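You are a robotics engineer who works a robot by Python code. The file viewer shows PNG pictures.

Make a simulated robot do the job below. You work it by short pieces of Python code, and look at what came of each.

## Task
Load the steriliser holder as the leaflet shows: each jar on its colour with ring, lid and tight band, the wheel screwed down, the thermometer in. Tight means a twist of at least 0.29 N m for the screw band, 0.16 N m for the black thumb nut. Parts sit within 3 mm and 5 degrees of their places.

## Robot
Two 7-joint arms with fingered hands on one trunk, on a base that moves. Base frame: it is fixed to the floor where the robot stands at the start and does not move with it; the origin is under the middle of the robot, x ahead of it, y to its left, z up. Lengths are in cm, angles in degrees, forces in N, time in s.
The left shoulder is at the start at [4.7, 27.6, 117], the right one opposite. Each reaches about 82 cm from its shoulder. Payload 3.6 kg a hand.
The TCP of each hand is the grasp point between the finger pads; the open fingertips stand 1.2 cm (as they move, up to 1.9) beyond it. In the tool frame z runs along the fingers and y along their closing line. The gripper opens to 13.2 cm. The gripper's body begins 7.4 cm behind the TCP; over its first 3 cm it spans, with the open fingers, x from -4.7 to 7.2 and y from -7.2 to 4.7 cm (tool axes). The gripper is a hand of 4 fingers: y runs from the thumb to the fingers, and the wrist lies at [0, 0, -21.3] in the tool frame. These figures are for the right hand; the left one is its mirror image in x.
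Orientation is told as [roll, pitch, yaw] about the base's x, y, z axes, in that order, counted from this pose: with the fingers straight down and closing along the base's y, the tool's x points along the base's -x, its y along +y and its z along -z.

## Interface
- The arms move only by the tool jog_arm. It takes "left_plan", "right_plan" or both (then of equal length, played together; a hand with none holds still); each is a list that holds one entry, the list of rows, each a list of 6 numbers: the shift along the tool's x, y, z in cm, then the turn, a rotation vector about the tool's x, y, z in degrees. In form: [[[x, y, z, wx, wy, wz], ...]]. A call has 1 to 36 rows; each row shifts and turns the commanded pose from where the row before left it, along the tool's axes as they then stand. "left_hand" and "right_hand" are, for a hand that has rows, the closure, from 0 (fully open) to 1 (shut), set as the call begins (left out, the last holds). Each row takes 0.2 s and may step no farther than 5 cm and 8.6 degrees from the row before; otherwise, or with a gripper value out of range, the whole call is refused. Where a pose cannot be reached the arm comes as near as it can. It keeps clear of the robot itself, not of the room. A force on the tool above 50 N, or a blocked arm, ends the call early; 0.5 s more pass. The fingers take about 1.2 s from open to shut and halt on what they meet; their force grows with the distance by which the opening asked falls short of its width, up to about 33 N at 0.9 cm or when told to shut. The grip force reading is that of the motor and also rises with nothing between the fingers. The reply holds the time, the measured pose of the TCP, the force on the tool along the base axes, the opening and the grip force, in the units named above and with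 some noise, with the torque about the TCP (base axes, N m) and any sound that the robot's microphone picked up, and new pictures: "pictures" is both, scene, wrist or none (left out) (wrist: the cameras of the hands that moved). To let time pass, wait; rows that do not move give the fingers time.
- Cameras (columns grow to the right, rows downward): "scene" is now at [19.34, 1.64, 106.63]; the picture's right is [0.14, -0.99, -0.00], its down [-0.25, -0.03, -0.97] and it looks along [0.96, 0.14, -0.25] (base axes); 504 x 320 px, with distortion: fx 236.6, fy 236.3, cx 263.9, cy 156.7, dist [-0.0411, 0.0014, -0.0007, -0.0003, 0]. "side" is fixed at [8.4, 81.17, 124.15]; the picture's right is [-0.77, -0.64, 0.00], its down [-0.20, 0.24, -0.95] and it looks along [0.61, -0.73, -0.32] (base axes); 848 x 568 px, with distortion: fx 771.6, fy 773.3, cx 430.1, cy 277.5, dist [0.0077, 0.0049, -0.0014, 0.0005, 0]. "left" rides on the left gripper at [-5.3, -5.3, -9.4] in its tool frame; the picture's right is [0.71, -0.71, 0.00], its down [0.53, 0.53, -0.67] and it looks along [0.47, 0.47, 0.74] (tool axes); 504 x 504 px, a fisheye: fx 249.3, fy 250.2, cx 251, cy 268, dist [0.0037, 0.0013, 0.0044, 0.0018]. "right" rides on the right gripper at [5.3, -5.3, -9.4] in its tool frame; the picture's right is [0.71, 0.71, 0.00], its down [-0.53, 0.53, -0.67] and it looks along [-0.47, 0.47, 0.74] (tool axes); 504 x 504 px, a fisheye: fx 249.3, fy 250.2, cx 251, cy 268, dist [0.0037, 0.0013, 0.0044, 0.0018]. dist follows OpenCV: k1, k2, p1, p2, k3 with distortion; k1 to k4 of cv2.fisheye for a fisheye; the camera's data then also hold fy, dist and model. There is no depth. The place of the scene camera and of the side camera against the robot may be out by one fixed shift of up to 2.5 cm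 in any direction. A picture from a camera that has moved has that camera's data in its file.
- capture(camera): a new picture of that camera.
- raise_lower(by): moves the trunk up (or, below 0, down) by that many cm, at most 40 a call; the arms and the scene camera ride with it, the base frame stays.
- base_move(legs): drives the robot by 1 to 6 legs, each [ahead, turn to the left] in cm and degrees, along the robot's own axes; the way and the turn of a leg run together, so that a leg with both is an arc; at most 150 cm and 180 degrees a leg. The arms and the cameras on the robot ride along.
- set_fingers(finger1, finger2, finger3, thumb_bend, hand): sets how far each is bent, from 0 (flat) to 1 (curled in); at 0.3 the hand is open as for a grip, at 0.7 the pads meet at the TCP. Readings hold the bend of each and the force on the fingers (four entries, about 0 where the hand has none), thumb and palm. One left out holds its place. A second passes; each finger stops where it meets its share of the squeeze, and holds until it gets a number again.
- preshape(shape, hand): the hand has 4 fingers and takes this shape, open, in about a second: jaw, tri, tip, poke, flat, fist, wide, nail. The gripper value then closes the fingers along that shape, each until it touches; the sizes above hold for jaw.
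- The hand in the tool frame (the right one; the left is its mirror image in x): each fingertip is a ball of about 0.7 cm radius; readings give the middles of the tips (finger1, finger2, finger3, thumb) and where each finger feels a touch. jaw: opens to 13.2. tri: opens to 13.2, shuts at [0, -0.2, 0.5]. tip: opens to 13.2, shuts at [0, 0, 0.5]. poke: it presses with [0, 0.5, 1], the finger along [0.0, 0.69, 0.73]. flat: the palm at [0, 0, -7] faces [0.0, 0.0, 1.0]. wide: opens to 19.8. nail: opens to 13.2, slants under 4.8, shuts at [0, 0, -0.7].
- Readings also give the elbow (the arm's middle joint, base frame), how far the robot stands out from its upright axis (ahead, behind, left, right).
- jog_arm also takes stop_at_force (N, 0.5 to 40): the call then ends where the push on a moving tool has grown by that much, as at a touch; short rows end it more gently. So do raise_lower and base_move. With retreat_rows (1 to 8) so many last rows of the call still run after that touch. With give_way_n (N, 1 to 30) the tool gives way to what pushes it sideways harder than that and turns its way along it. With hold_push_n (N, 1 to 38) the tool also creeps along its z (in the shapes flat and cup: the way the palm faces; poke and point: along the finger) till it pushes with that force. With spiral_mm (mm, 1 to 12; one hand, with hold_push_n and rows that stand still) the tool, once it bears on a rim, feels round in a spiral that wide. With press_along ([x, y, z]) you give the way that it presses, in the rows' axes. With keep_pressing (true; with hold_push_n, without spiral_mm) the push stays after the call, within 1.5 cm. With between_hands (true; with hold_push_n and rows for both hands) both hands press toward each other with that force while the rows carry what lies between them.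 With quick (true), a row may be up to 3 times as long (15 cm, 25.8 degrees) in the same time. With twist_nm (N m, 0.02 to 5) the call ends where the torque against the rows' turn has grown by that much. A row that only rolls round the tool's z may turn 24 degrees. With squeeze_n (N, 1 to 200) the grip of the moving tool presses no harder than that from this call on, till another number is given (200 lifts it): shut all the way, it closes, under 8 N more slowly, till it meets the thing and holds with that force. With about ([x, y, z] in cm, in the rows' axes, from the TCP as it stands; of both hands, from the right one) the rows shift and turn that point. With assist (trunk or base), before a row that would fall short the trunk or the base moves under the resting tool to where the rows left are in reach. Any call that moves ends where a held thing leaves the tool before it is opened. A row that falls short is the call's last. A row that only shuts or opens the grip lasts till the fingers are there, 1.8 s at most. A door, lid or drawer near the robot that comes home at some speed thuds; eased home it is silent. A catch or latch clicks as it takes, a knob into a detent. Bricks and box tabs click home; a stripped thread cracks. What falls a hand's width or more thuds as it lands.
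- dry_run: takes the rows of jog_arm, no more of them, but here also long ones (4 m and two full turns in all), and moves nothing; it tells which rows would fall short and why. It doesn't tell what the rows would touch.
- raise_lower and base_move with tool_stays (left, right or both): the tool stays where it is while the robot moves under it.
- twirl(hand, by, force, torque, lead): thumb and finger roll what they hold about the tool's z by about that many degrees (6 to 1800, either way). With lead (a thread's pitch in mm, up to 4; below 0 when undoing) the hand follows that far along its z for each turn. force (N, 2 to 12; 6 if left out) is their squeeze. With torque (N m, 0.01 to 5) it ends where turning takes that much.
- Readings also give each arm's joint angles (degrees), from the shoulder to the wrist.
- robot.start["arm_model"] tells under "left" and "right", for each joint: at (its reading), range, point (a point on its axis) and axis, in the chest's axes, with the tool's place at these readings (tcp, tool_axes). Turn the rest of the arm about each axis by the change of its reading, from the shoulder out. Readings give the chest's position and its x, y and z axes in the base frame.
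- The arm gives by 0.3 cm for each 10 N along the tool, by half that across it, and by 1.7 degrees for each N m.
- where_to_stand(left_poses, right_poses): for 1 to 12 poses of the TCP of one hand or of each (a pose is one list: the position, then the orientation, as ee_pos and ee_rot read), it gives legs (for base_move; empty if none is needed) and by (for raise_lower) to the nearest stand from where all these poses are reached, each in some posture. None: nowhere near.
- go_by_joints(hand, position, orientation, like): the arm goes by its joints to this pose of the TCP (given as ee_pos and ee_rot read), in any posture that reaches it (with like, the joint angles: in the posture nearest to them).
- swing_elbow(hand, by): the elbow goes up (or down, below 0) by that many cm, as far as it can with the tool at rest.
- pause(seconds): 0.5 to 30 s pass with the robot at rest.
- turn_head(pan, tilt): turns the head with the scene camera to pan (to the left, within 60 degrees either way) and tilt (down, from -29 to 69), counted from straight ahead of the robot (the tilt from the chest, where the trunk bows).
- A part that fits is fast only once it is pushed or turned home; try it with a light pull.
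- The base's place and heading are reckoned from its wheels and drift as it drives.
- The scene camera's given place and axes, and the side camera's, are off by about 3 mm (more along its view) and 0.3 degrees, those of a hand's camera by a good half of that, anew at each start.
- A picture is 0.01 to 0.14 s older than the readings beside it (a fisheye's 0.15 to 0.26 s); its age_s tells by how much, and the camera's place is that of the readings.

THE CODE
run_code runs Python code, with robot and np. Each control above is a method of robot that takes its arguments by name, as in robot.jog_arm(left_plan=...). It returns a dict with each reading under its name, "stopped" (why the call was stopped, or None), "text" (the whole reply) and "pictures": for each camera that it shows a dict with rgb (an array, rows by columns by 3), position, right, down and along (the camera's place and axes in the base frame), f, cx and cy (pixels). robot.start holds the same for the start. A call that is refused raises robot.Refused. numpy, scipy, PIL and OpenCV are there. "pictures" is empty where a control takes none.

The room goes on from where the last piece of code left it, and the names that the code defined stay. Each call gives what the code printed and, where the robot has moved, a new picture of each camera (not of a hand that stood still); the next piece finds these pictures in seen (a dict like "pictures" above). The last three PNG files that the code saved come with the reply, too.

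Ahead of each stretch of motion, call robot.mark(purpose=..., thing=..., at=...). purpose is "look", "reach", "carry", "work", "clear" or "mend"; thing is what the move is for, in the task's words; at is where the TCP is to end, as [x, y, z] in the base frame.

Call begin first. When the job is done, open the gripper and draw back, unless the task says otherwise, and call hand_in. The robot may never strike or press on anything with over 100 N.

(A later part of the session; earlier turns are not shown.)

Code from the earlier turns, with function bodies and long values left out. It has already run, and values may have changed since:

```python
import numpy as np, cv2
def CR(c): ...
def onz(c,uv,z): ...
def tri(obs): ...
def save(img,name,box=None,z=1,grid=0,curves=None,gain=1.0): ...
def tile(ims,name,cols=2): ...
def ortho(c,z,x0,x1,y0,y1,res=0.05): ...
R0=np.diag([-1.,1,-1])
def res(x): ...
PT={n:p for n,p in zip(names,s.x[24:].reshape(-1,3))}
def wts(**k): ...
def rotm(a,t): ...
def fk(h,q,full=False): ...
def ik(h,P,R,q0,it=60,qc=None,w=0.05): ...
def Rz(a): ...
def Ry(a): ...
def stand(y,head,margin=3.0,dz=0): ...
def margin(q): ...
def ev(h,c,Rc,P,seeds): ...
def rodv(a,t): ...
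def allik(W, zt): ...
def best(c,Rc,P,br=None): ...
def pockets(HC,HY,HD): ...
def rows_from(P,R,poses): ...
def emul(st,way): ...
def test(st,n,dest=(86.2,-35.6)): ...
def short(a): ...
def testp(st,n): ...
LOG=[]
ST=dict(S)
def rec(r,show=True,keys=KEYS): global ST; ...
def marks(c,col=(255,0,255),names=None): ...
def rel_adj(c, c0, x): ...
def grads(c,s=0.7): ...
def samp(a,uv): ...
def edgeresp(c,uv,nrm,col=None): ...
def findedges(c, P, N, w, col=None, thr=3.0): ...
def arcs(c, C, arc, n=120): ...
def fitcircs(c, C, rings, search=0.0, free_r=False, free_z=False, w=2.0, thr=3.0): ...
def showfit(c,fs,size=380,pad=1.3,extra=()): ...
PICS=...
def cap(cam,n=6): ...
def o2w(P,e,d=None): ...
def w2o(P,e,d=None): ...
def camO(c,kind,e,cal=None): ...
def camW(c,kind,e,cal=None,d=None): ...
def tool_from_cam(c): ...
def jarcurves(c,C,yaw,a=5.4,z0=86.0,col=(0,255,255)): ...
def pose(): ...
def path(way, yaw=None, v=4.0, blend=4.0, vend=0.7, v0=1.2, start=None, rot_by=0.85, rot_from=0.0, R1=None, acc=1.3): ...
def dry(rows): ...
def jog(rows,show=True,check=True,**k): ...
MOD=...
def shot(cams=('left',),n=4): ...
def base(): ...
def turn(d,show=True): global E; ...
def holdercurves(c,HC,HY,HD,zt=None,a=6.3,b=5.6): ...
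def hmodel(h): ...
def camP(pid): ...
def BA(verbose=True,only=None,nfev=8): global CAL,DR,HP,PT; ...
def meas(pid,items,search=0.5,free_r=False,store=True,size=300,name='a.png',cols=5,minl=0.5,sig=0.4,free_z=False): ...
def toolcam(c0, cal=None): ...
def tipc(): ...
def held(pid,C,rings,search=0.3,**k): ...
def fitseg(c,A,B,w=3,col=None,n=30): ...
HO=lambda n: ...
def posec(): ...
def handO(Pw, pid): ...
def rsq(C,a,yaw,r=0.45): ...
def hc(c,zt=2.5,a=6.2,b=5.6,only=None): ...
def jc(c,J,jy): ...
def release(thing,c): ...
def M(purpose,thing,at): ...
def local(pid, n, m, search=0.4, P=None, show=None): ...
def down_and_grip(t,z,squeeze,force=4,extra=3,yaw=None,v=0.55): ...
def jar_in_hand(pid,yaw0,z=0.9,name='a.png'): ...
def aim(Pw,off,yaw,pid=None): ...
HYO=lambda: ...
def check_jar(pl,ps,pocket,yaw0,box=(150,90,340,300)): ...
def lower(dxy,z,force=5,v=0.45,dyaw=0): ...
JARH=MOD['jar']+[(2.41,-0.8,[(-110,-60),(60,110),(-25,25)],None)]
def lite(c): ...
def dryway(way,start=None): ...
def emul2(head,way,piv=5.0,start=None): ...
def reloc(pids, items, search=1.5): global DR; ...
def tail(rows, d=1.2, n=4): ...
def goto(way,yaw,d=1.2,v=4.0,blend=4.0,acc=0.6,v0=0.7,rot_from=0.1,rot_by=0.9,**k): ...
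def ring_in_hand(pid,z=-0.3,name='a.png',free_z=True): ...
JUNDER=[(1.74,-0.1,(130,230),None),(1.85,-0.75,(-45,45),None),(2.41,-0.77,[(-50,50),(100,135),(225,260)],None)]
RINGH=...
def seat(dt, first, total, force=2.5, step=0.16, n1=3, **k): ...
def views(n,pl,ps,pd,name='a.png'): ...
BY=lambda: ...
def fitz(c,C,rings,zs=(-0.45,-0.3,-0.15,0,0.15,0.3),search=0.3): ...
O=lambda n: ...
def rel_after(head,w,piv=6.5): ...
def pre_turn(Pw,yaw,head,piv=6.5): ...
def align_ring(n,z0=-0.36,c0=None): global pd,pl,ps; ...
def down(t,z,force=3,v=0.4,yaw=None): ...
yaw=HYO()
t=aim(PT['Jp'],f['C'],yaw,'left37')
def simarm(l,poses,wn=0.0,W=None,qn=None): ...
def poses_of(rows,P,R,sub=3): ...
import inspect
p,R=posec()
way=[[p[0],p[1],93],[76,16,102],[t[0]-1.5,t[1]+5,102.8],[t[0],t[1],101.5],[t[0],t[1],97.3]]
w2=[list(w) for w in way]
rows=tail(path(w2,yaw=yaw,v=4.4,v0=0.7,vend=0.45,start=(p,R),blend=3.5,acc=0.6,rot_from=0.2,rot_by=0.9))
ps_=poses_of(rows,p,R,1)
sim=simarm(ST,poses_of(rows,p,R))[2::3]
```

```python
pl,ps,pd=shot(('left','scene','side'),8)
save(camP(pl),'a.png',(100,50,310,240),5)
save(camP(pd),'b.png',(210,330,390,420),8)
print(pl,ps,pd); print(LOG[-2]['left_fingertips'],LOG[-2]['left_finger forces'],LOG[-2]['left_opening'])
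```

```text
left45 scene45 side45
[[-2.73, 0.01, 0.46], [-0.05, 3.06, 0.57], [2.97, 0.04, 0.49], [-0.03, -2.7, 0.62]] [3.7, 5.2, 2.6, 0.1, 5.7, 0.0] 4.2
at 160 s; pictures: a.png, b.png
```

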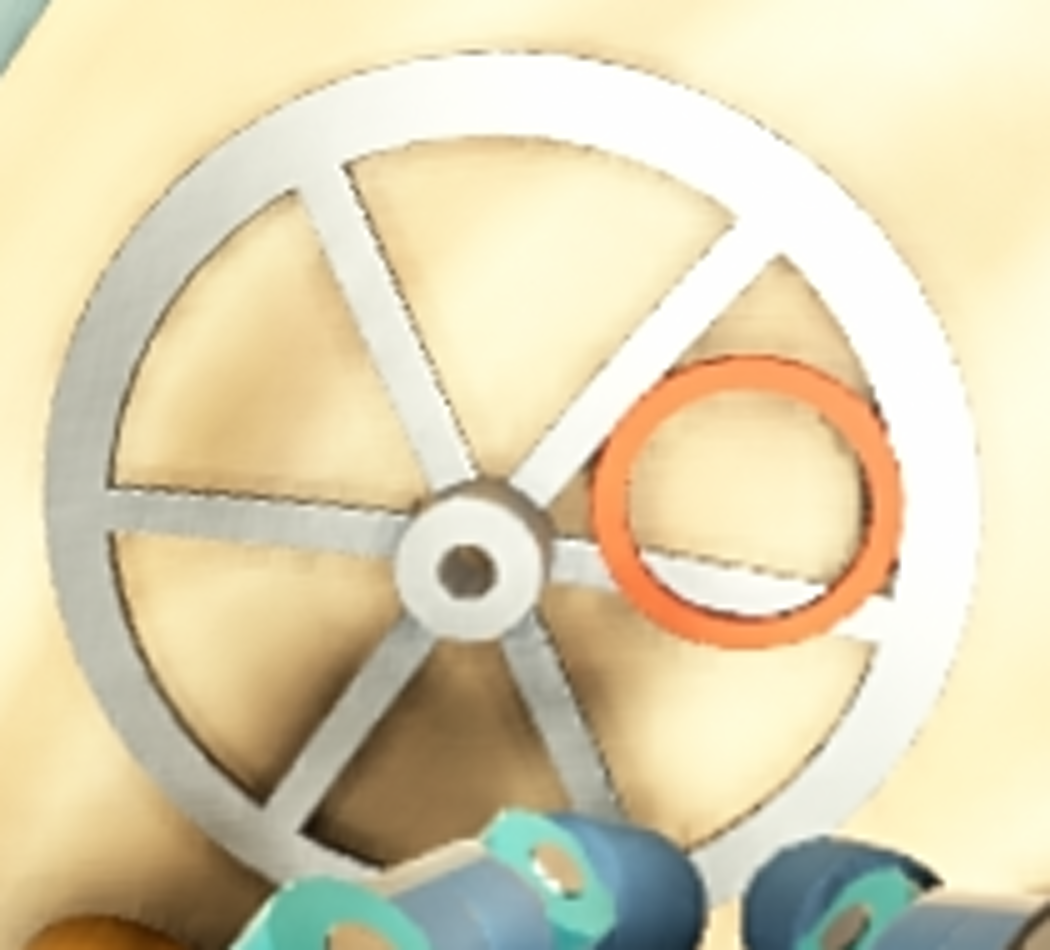

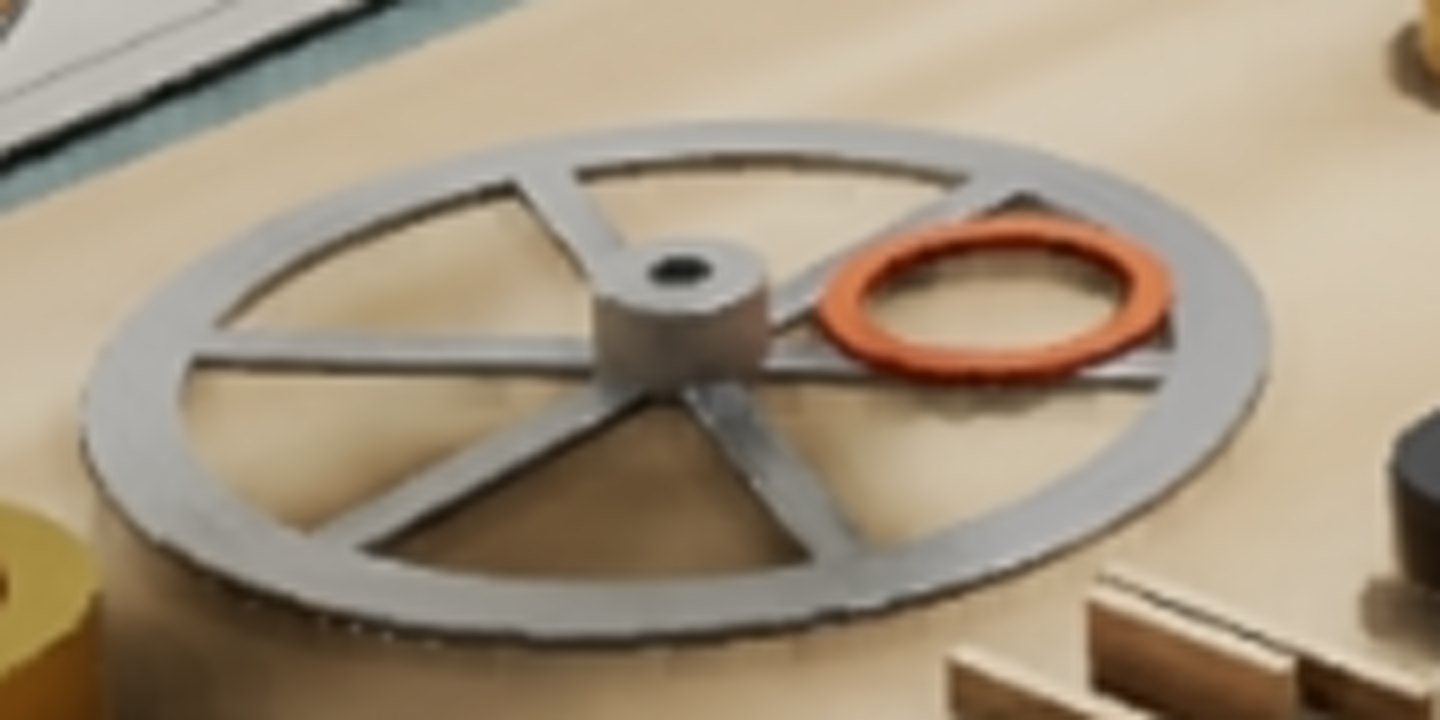

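```python
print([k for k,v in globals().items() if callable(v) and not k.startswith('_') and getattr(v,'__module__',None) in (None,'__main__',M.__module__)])
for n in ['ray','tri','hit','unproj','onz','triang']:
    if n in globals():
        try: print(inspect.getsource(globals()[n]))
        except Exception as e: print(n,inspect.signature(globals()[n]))
print(camP(pl).keys())
```

```text
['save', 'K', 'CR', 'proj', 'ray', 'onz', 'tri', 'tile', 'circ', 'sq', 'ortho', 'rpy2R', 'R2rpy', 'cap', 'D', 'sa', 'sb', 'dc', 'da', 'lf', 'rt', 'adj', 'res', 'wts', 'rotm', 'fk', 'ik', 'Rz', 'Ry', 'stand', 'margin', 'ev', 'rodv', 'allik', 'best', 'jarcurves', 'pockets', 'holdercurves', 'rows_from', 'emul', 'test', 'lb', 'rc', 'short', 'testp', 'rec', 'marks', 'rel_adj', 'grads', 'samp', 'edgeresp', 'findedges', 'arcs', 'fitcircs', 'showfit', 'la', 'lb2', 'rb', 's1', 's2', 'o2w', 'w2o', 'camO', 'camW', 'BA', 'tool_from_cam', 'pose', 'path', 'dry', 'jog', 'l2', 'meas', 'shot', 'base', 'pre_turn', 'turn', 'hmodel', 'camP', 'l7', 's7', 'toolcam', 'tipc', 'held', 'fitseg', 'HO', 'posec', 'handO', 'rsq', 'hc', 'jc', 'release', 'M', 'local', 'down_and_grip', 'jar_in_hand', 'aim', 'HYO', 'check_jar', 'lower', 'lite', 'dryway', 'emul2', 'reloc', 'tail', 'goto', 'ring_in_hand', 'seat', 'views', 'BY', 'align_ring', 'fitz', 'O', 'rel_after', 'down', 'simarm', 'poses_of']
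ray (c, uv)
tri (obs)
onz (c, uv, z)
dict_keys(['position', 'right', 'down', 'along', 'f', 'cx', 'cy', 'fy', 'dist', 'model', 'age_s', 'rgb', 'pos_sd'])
at 160 s; pictures: none, as the robot has not moved
```

```python
cl,cd=camP(pl),camP(pd)
A=lambda x,y:(100+x/5-0.5+0.0,50+y/5-0.5); B=lambda x,y:(210+x/8-0.5,330+y/8-0.5)
pairs={'c1':(A(345,166),B(577,172)),'c2':(A(298,187),B(515,178)),'c3':(A(737,222),B(970,177)),'c4':(A(780,254),B(1025,193)),'c5':(A(108,488),B(212,327)),'c6':(A(110,530),B(190,355)),
 'c7':(A(263,805),B(305,532)),'c8':(A(300,830),B(358,547)),'hub':(A(468,571),B(680,270)),'c9':(A(878,640),B(1165,377))}
for k,(a,b) in pairs.items():
    print(k,tri([(cl,a),(cd,b)]))
# ring points
from scipy.optimize import least_squares
def ringmask_edges(c,box):
    im=c['rgb'].astype(float); x0,y0,x1,y1=box
    import cv2
    sub=cv2.resize(im[y0:y1,x0:x1],None,fx=8,fy=8,interpolation=cv2.INTER_CUBIC)
    return sub
C0=onz(cl,A(745,503),87.6); print(C0, onz(cd,B(995,288),87.6), tri([(cl,A(745,503)),(cd,B(995,288))]))
f1=fitcircs(cl,C0,MOD['ring'],search=0.3); f2=fitcircs(cd,C0,MOD['ring'],search=0.5); print(f1['C'],f1['inl'],f2['C'],f2['inl'])
tile([showfit(cl,f1,700,1.4),showfit(cd,f2,700,1.4)],'a.png')
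o=ortho(cl,87.3,61,80,24,42,0.02); print(type(o))
from PIL import Image
(o if hasattr(o,'save') else Image.fromarray(o)).save('b.png')
```

```text
c1 (array([76.41, 30.19, 87.28]), [0.06036994797810021, 0.060369947978112765])
c2 (array([76.78, 30.95, 87.31]), [0.007588379189129138, 0.007588379189111612])
c3 (array([71.72, 26.72, 87.34]), [0.029117544599439684, 0.029117544599440076])
c4 (array([70.89, 26.52, 87.25]), [0.1032113389517924, 0.1032113389518066])
c5 (array([76.03, 36.85, 87.31]), [0.009000108896253918, 0.009000108896245296])
c6 (array([75.59, 37.51, 87.25]), [0.02987481207022649, 0.0298748120702509])
c7 (array([70.15, 39.75, 87.26]), [0.0065575120252653, 0.00655751202524217])
c8 (array([69.28, 39.61, 87.28]), [0.020447019436706085, 0.020447019436700232])
hub (array([70.52, 33.13, 88.49]), [0.024328952877497173, 0.02432895287748491])
c9 (array([65.03, 29.4 , 87.2 ]), [0.054536887783788374, 0.054536887783782156])
[68.34 29.5  87.6 ] [68.22 29.46 87.6 ] (array([68.3 , 29.46, 87.57]), [0.05901741028197008, 0.05901741028198091])
[68.21 29.52 87.6 ] 0.8101851851851852 [68.52 29.13 87.6 ] 0.6759259259259259
<class 'numpy.ndarray'>
Traceback (most recent call last):
  File "code90", line 19, in <module>
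    (o if hasattr(o,'save') else Image.fromarray(o)).save('b.png')
                                 ~~~~~~~~~~~~~~~^^^
TypeError: Cannot handle this data type: (1, 1, 3), <f4
at 160 s; pictures: a.png
```

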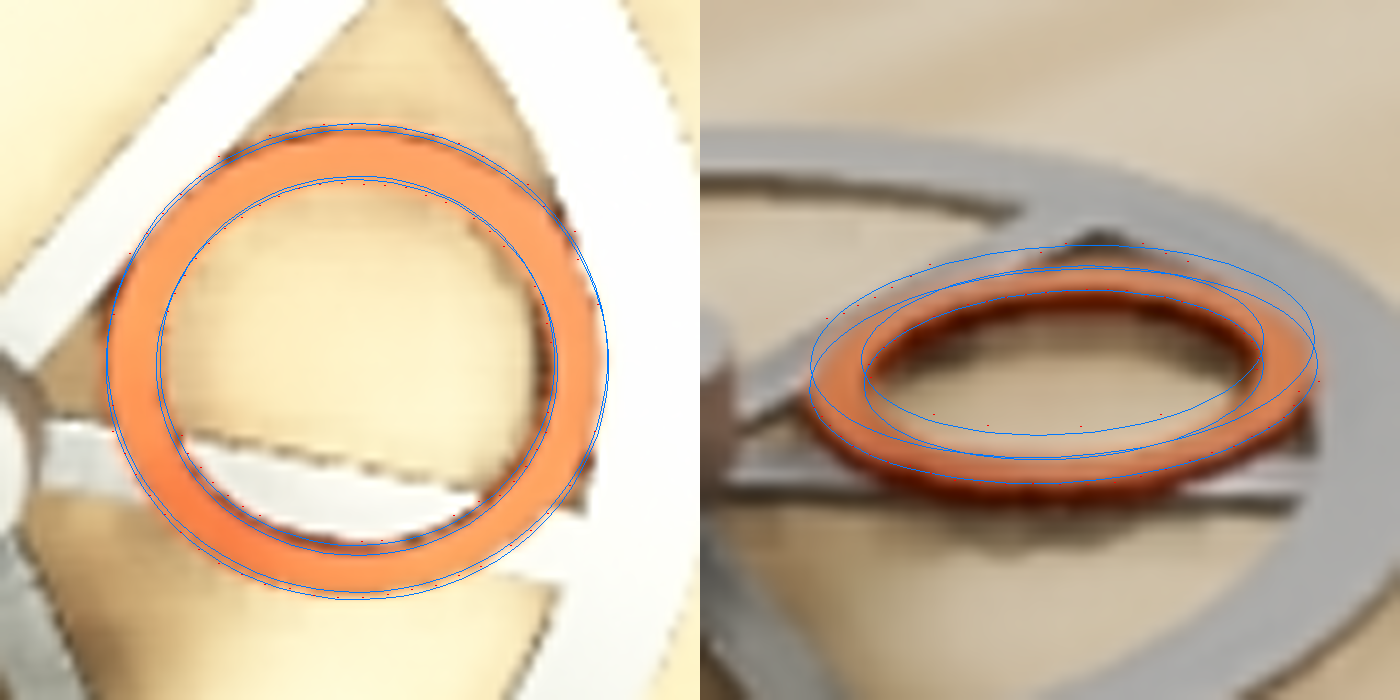

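```python
for l in LOG[-32:]:
    if 'left_fingertips' in l:
        print(l['clock'],np.round(l['left_ee_pos'],2),l['left_opening'],l['left_finger forces'],np.array(l['left_fingertips'])[:,2], str(l['stopped'])[:30])
print([k for k in LOG[-2].keys()])
print(LOG[-2]['text'][:2500])
o=ortho(cl,87.3,61,80,23,42,0.02); Image.fromarray(np.clip(o,0,255).astype(np.uint8)).save('b.png')
```

```text
66.6 [77.04 18.28 99.05] 6.96 [0.0, 0.1, 0.0, 0.0, 0.0, 0.0] [0.5  0.49 0.49 0.46] None
68.9 [77.25 18.5  94.75] 6.96 [0.0, 0.1, 0.0, 0.0, 0.0, 0.0] [0.5  0.49 0.49 0.46] None
71.2 [77.26 18.47 94.72] 4.39 [12.7, 12.8, 12.1, 0.0, 13.1, 0.0] [0.48 0.42 0.51 0.44] None
76.7 [ 86.24 -33.75  97.56] 4.41 [12.7, 12.3, 12.4, 0.1, 12.8, 0.0] [0.48 0.42 0.5  0.44] None
79.2 [ 86.29 -33.93  94.5 ] 4.37 [12.8, 13.2, 12.7, 0.0, 13.2, 0.0] [0.48 0.42 0.5  0.44] stopped in row 9 (left hand): 
80.5 [ 86.26 -33.91  94.43] 6.93 [0.0, 0.0, 0.0, 0.0, 0.1, 0.1] [0.53 0.52 0.51 0.44] None
82.4 [ 83.74 -30.85 103.57] 6.98 [0.1, 0.0, 0.0, 0.0, 0.0, 0.0] [0.53 0.52 0.51 0.46] None
89.9 [ 86.48  -5.61 103.6 ] 6.98 [0.0, 0.0, 0.0, 0.1, 0.0, 0.0] [0.53 0.52 0.51 0.46] None
94.4 [58.95 15.04 89.96] 6.02 [0.0, 0.0, 0.1, 0.1, 0.0, 0.1] [0.52 0.55 0.48 0.52] None
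96.2 [59.2  15.   88.22] 6.08 [1.2, 1.1, 0.0, 0.0, 0.0, 0.0] [0.52 0.55 0.48 0.52] stopped in row 6 (left hand): 
97.7 [59.09 14.89 88.28] 4.49 [4.3, 4.5, 4.0, 0.1, 3.8, 0.0] [0.52 0.52 0.46 0.52] None
102.8 [ 72.52 -28.54  97.15] 4.48 [4.1, 3.7, 3.6, 0.1, 3.6, 0.1] [0.52 0.52 0.46 0.52] None
105.1 [ 72.89 -28.48  96.  ] 4.52 [4.4, 3.9, 4.1, 0.0, 3.5, 0.0] [0.42 0.52 0.46 0.52] None
106.2 [ 73.02 -28.59  95.86] 5.97 [0.0, 0.0, 0.0, 0.1, 0.0, 0.0] [0.47 0.46 0.55 0.48] None
111.7 [58.06 25.38 90.36] 6.02 [0.0, 0.1, 0.0, 0.0, 0.0, 0.1] [0.47 0.61 0.55 0.48] None
113.2 [58.48 25.59 88.28] 6.02 [0.0, 0.1, 0.0, 0.0, 0.1, 0.0] [0.47 0.61 0.55 0.48] None
115.2 [58.55 25.61 88.49] 4.5 [3.8, 4.4, 4.2, 0.0, 5.1, 0.0] [0.52 0.46 0.48 0.44] None
120.5 [ 82.33 -24.55  97.03] 4.46 [3.8, 4.2, 3.7, 0.1, 4.0, 0.1] [0.52 0.46 0.48 0.44] None
122.8 [ 82.26 -24.49  95.9 ] 4.43 [4.3, 4.3, 4.3, 0.0, 4.0, 0.0] [0.52 0.46 0.48 0.44] None
123.9 [ 82.28 -24.48  95.88] 6.01 [0.0, 0.1, 0.0, 0.0, 0.1, 0.1] [0.44 0.56 0.51 0.6 ] None
129.8 [57.43 36.02 90.45] 6.04 [0.0, 0.1, 0.0, 0.1, 0.0, 0.0] [0.5  0.56 0.51 0.6 ] None
131.4 [57.94 35.73 88.37] 6.04 [0.0, 0.1, 0.0, 0.0, 0.0, 0.0] [0.5  0.56 0.51 0.6 ] None
133.1 [57.91 35.86 88.38] 4.24 [4.4, 4.4, 4.0, 0.0, 5.4, 0.0] [0.5  0.53 0.54 0.44] None
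138.0 [ 81.63 -20.8  102.71] 4.16 [4.1, 4.6, 3.9, 0.0, 5.3, 0.0] [0.5  0.53 0.54 0.44] None
140.0 [ 76.52 -38.66 102.96] 4.02 [4.3, 4.4, 4.4, 0.0, 4.9, 0.0] [0.5  0.56 0.58 0.44] None
142.1 [ 76.5  -38.29  97.3 ] 4.08 [3.9, 4.4, 3.9, 0.1, 4.9, 0.1] [0.5  0.56 0.51 0.44] None
144.4 [ 76.74 -38.07  96.05] 4.04 [3.8, 4.5, 4.1, 0.0, 5.1, 0.0] [0.5  0.49 0.51 0.44] None
145.6 [ 76.78 -38.05  96.03] 6.18 [0.0, 0.1, 0.1, 0.1, 0.0, 0.0] [0.52 0.63 0.59 0.62] None
153.2 [56.52 46.75 89.97] 5.96 [0.0, 0.0, 0.0, 0.0, 0.1, 0.1] [0.58 0.58 0.59 0.59] None
155.6 [56.74 46.78 88.22] 6.03 [0.8, 0.1, 0.0, 0.0, 0.0, 0.1] [0.55 0.51 0.59 0.59] stopped in row 5 (left hand): 
157.1 [56.68 46.81 88.22] 4.2 [3.7, 5.2, 2.6, 0.1, 5.7, 0.0] [0.46 0.57 0.49 0.62] None
159.3 [65.71 32.01 97.2 ] 2.81 [0.0, 0.0, 0.1, 0.1, 0.0, 0.0] [0.51 0.48 0.47 0.47] stopped in row 10 (left hand):
['stopped', 'text', 'clock', 'left_ee_pos', 'left_ee_rot', 'left_contact_force', 'left_mean force', 'left_wrist_torque', 'left_opening', 'left_finger_force', 'left_shape', 'left_bend', 'left_finger forces', 'left_fingertips', 'left_touch', 'left_joint angles', 'left_elbow', 'right_ee_pos', 'right_ee_rot', 'right_contact_force', 'right_mean force', 'right_wrist_torque', 'right_opening', 'right_finger_force', 'right_shape', 'right_bend', 'right_finger forces', 'right_fingertips', 'right_joint angles', 'right_elbow', "left joints allow a turn about the tool's z of", 'trunk travel left (down, up)', 'robot x, y, heading', 'stands out', 'chest position', 'chest axes', 'head pan, tilt']
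clock: 157.1
left_ee_pos: [56.68, 46.81, 88.22]
left_ee_rot: [-0.3, -0.2, 4.5]
left_contact_force: [0.1, 0.1, 0.1]
left_mean force: [-0.05, -0.14, 0.1]
left_wrist_torque: [-0.01, 0.0, 0.02]
left_opening: 4.2
left_finger_force: 5.9
left_shape: jaw
left_bend: [0.57, 0.55, 0.56, 0.59]
left_finger forces: [3.7, 5.2, 2.6, 0.1, 5.7, 0.0]
left_fingertips: [[-2.73, 0.01, 0.46], [-0.05, 3.06, 0.57], [2.97, 0.04, 0.49], [-0.03, -2.7, 0.62]]
left_touch: [[-2.36, 0.11, 0.44], [0.11, 2.66, 0.49], [2.5, 0.1, 0.52], [-0.13, -2.16, 0.58]]
left_joint angles: [-58.4, 14.6, 72.3, 98.9, -119.7, 95.0, -110.4]
left_elbow: [31.45, 32.37, 108.51]
right_ee_pos: [34.12, -49.29, 114.75]
right_ee_rot: [0.0, 0.1, -50.3]
right_contact_force: [-0.1, 0.2, 0.0]
right_mean force: [0.19, -0.12, 0.21]
right_wrist_torque: [-0.01, 0.0, 0.0]
right_opening: 13.19
right_finger_force: 0.1
right_shape: jaw
right_bend: [0.3, 0.3, 0.3, 0.3]
right_finger forces: [0.0, 0.0, 0.0, 0.0, 0.1, 0.1]
right_fingertips: [[7.26, -0.02, 0.49], [-0.08, 7.15, 0.58], [-7.23, 0.0, 0.5], [-0.09, -7.3, 0.52]]
right_joint angles: [78.9, 47.1, -47.2, 112.4, 97.8, -110.9, -8.1]
right_elbow: [9.93, -60.83, 125.52]
left joints allow a turn about the tool's z of: [60.0, -300.0]
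trunk travel left (down, up): [-51.0, 16.6]
robot x, y, heading: [21.61, -9.17, -50.3]
stands out: [46.8, 33.1, 68.3, 48.9]
chest position: [21.76, -9.55, 123.31]
chest axes: [[0.6387, -0.7694, -0.0088], [0.7694, 0.6387, 0.0], [0.0056, -0.0067, 1.0]]
head pan, tilt: [48.0, 27.0]
at 160 s; pictures: b.png
```

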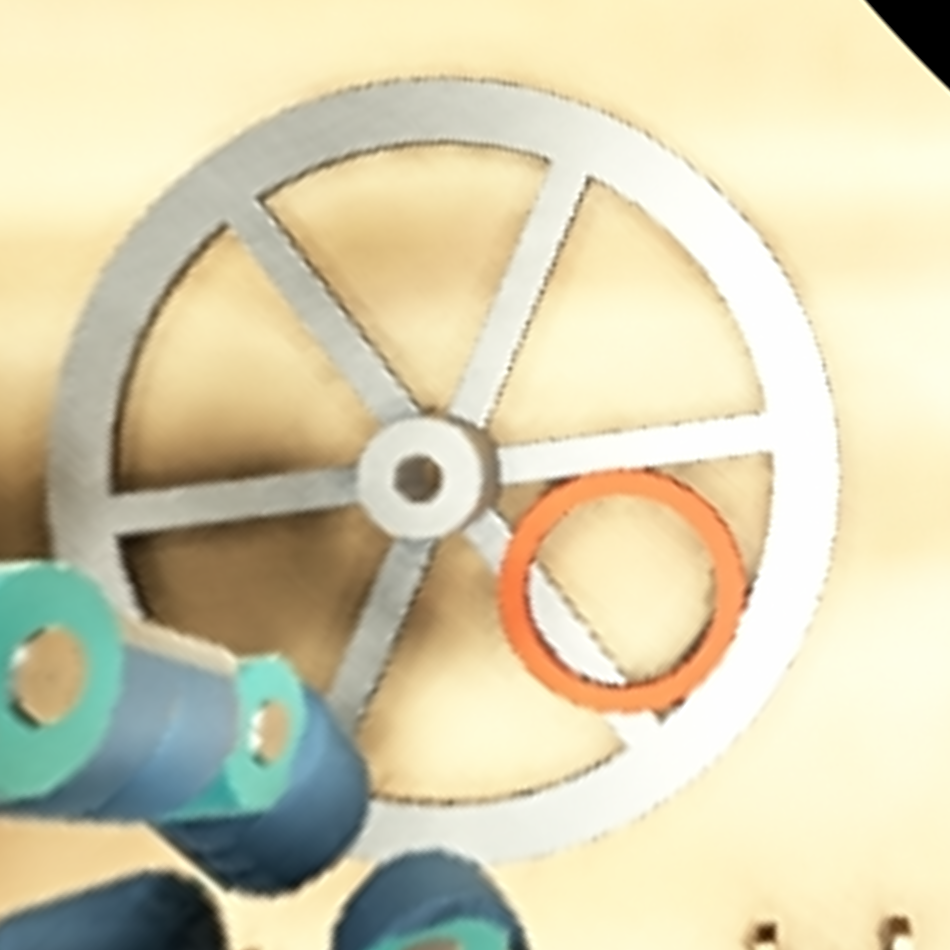

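```python
co=camO(*PICS[pl])
fh=fitcircs(co,handO(PT['hub'],pl),[(1.05,0,(100,260),None),(0.4,0)],search=0.3,free_r=True); print('hub',fh['C'],fh.get('r'),fh['inl'],fh.keys())
fw=fitcircs(co,np.r_[fh['C'][:2],87.27],[(7.87,0,(100,260),None),(6.57,0,(-100,100),None),(6.57,-0.1,(110,250),None)],search=0.2,free_r=True); print('wheel',fw['C'],fw.get('rings'),fw['inl'])
fr=fitcircs(co,handO([68.25,29.5,87.55],pl),MOD['ring'],search=0.2); print('ring',fr['C'],fr['inl'])
cs=np.array([onz(co,pairs[k][0],87.27) for k in ['c1','c2','c3','c4','c5','c6','c7','c8']])
d=cs[:,:2]-fw['C'][:2]; print(np.linalg.norm(d,axis=1),np.degrees(np.arctan2(d[:,1],d[:,0])))
showfit(co,[fw,fr,fh],1000,1.1).save('a.png')
```

```text
hub [69.79 34.07 88.49] [1.14 0.44] 1.0 dict_keys(['C', 'r', 'inl', 'rms', 'uv', 'pts', 'curves'])
wheel [69.87 34.07 87.27] None 0.6964285714285714
ring [67.55 30.38 87.55] 0.8240740740740741
[6.54 6.56 6.52 6.58 6.59 6.56 6.59 6.6 ] [-25.37 -18.46 -78.74 -85.65  35.62  42.23  95.37 102.79]
at 160 s; pictures: a.png
```

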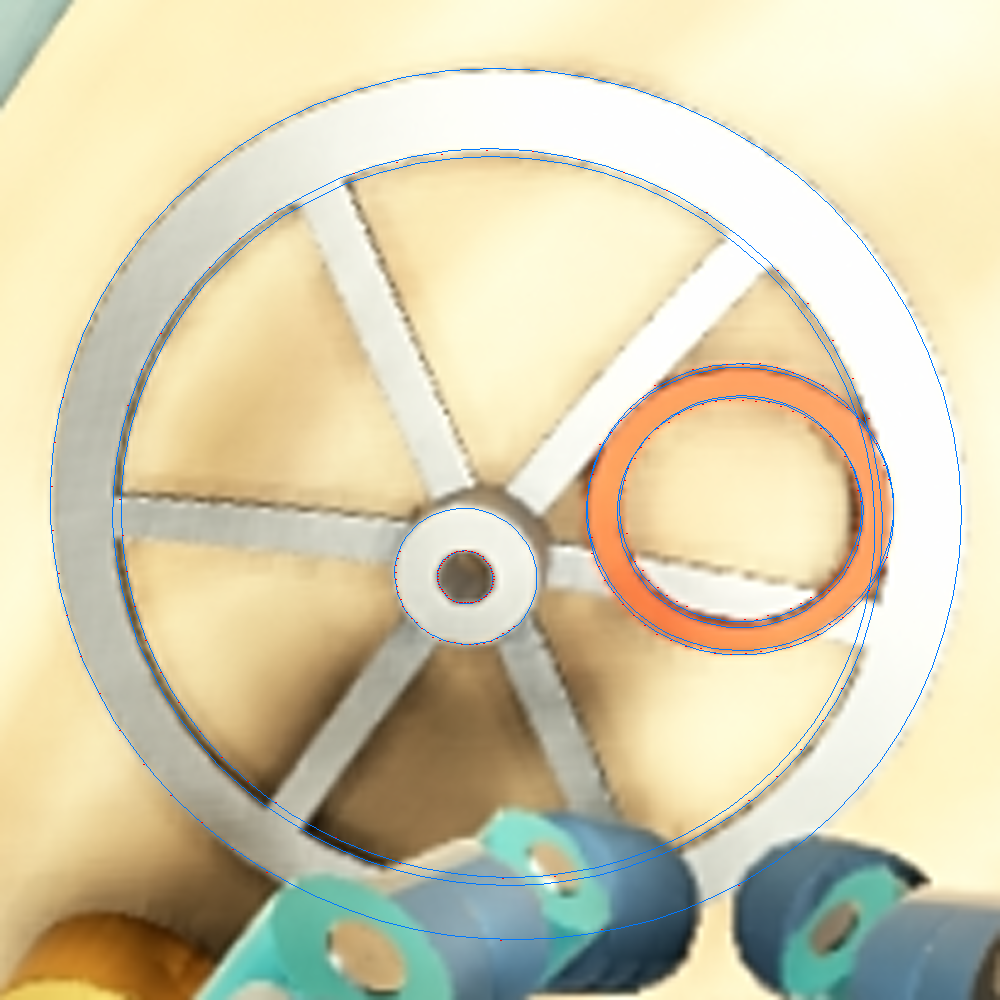

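```python
RC=np.array([67.55,30.38]); yw=43.3
t2=np.r_[RC,0]-Rz(yw)@np.array([-0.05,0.15,0])
print(dryway([[t2[0],t2[1],93,yw],[t2[0],t2[1],88.2,yw],[t2[0],t2[1],94,yw],[76,16,102,30],[t[0]-1.5,t[1]+5,102.8,yaw],[t[0],t[1],101.5,yaw],[t[0],t[1],96,yaw]]))
M('mend','ring',[t2[0],t2[1],88.2])
r=rec(robot.preshape(shape='tip',hand='left')); print(r['left_bend'])
```

```text
None
clock 160.9; stopped None; ee_pos [65.75, 31.98, 97.25]; ee_rot [0.2, -0.1, 5.9]; contact_force [-0.2, -0.4, 0.0]; wrist_torque [-0.03, 0.02, 0.0]; opening 13.12; finger_force 0.0; finger forces [0.0, 0.0, 0.1, 0.1, 0.0, 0.0]; fingertips [[-8.81, 0.02, -0.4], [-0.03, 6.8, 0.8], [9.15, 0.0, -0.6], [0.02, -6.88, 0.7]]; joint angles [-55.6, 28.1, 69.2, 124.8, -111.2, 109.5, -71.3]; 
[0.13, 0.32, 0.1, 0.32]
at 161 s; pictures: scene, left, side
```

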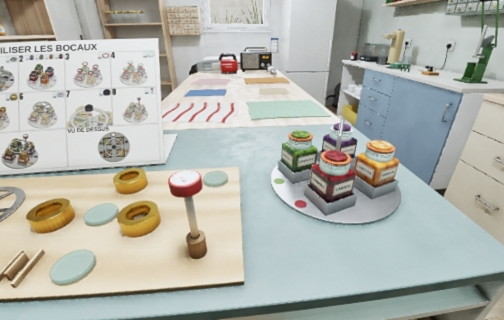

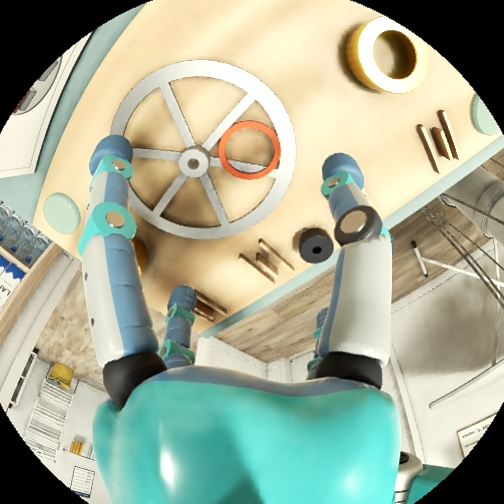

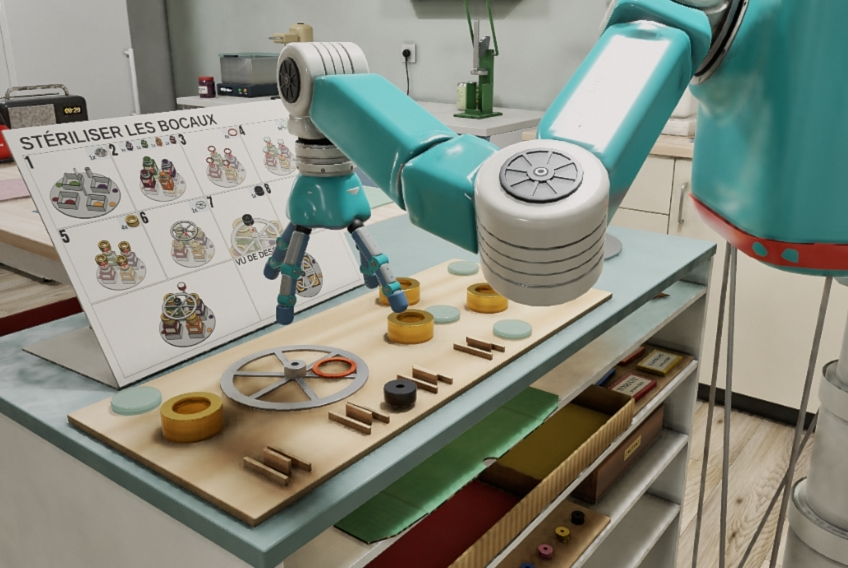

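```python
r=goto([[t2[0],t2[1],92.5],[t2[0],t2[1],89.6]],yw,d=0.8,v=1.6,blend=2.0,acc=0.4,rot_from=0.0,rot_by=0.9,left_hand=0.575)
pl,pd=shot(('left','side'),8)
ct=toolcam(PICS[pl][0]); pp,RR=tool_from_cam(PICS[pl][0])
Ct=R0@RR.T@(np.r_[RC,87.55]-pp); print('model',Ct)
f=fitz(ct,Ct,MOD['ring']); print('ring',f['C'],f['inl'],f['rms'])
Ht=R0@RR.T@(np.r_[69.84,34.07,88.49]-pp)
fh=fitcircs(ct,Ht,[(1.14,0,(100,260),None),(0.44,0)],search=0.3); print('hub',Ht,fh['C'],fh['inl'])
showfit(ct,[f,fh],900,1.5).save('a.png')
save(camP(pd),'b.png',(250,320,420,420),8)
```

```text
clock 163.5; stopped None; ee_pos [67.63, 30.25, 89.76]; ee_rot [0.2, -0.1, 43.3]; contact_force [-0.1, -0.1, 0.5]; wrist_torque [0.0, -0.02, 0.0]; opening 5.62; finger_force 0.1; finger forces [0.1, 0.0, 0.1, 0.0, 0.1, 0.0]; fingertips [[-9.63, 0.06, -1.07], [0.05, 3.44, 0.49], [9.59, 0.01, -0.84], [0.03, -3.5, 0.54]]; joint angles [-50.7, 26.5, 57.0, 119.9, -121.5, 101.8, -34.2]; 
  * left joints allow a turn about the tool's z of [140.0, -210.0]
rows 11 cam tcp [67.58 30.38 89.77] [ 0.26 -0.01 43.41]
model [-0.02  0.01 -2.22]
ring [-0.11  0.13 -2.41] 0.8518518518518519 0.3031634272690413
hub [ 4.18  1.12 -1.29] [ 4.16  1.2  -1.29] 0.8620689655172413
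at 163 s; pictures: scene, left, side, a.png, b.png
```

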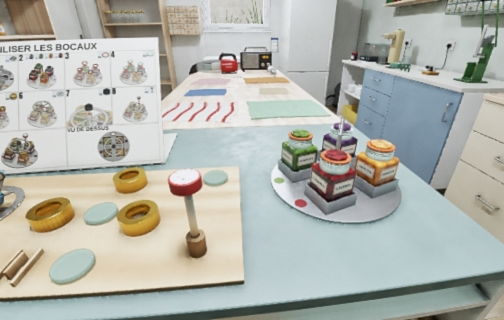

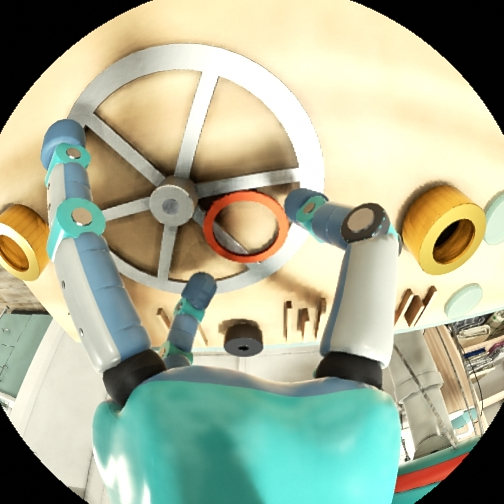

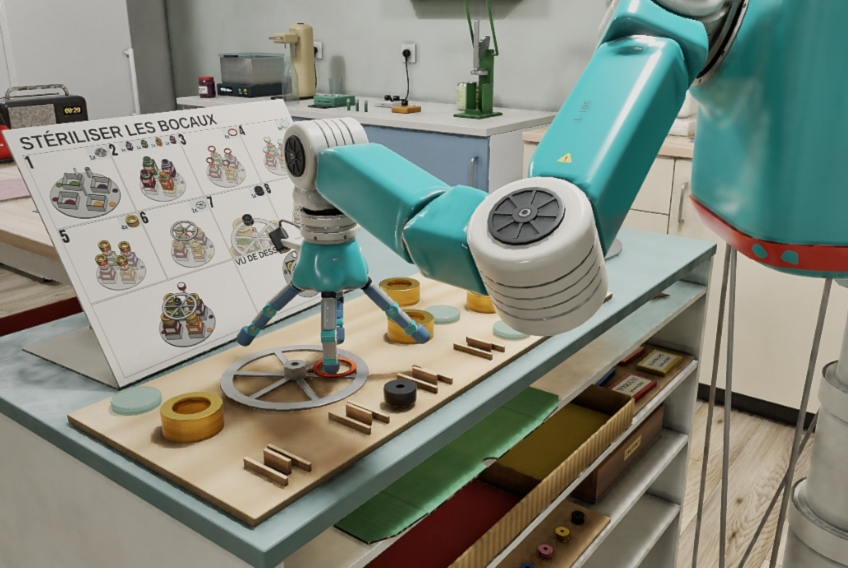

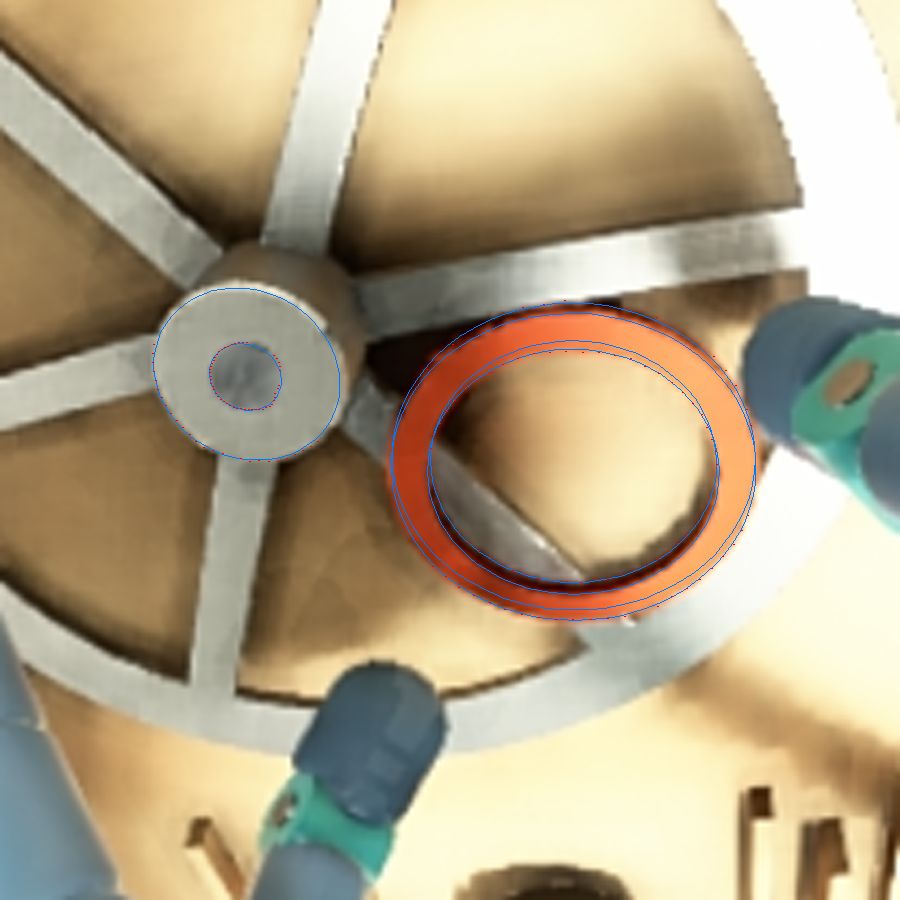

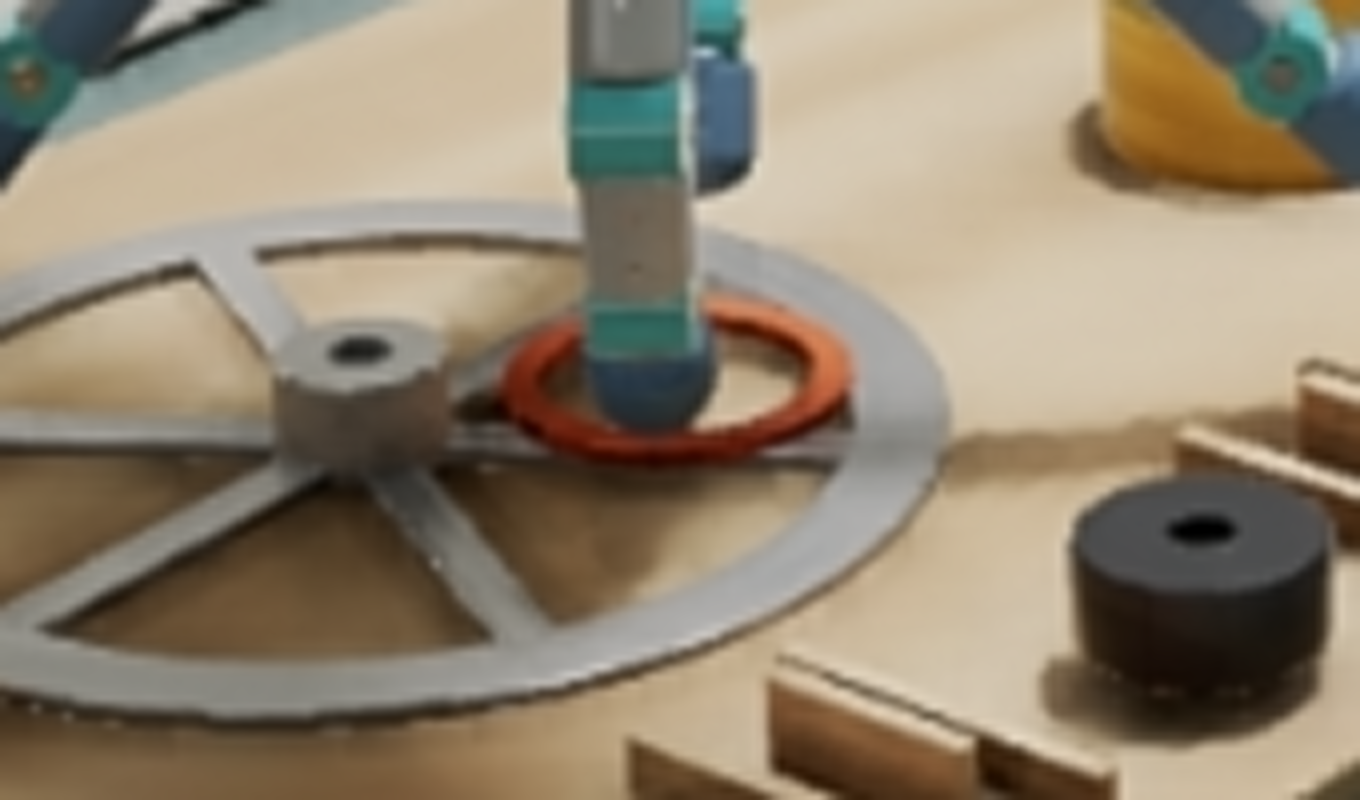

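```python
rows=[[0,0.05,0.35,0,0,0],[0,0.05,0.35,0,0,0],[0,0.05,0.3,0,0,0],[0,0,0.2,0,0,0],[0,0.05,0.1,0,0,0],[0,0.2,0,0,0,0],[0,0.25,0,0,0,0],[0,0.25,0,0,0,0],[0,0.15,0,0,0,0]]
r=jog(rows,stop_at_force=1.5); print(posec()[0])
pl,pd=shot(('left','side'),8)
ct=toolcam(PICS[pl][0])
f=fitz(ct,[-0.11,-0.3,-1.05],MOD['ring'],search=0.4); print('ring',f['C'],f['inl'],f['rms'])
fh=fitcircs(ct,[4.16,0.15,0.0],[(1.14,0,(100,260),None),(0.44,0)],search=0.3,free_z=True); print('hub',fh['C'],fh['inl'])
showfit(ct,[f,fh],900,1.5).save('a.png')
save(camP(pd),'b.png',(270,330,390,400),10)
```

```text
clock 165.6; stopped None; ee_pos [67.08, 31.11, 88.32]; ee_rot [0.1, -0.1, 43.3]; contact_force [0.7, -0.3, -0.2]; wrist_torque [0.01, -0.01, 0.0]; opening 5.63; finger_force 0.0; finger forces [0.1, 0.0, 0.0, 0.1, 0.0, 0.0]; fingertips [[-9.63, 0.06, -1.07], [0.05, 3.44, 0.49], [9.6, -0.04, -0.91], [0.03, -3.5, 0.54]]; joint angles [-51.5, 25.0, 55.9, 118.5, -122.6, 99.2, -36.4]; 
  * left joints allow a turn about the tool's z of [140.0, -220.0]
[66.98 31.07 88.3 ]
ring [-0.06 -0.74 -0.75] 0.5787037037037037 0.4058040365838303
hub [4.17 0.11 0.42] 0.9310344827586207
at 166 s; pictures: scene, left, side, a.png, b.png
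```

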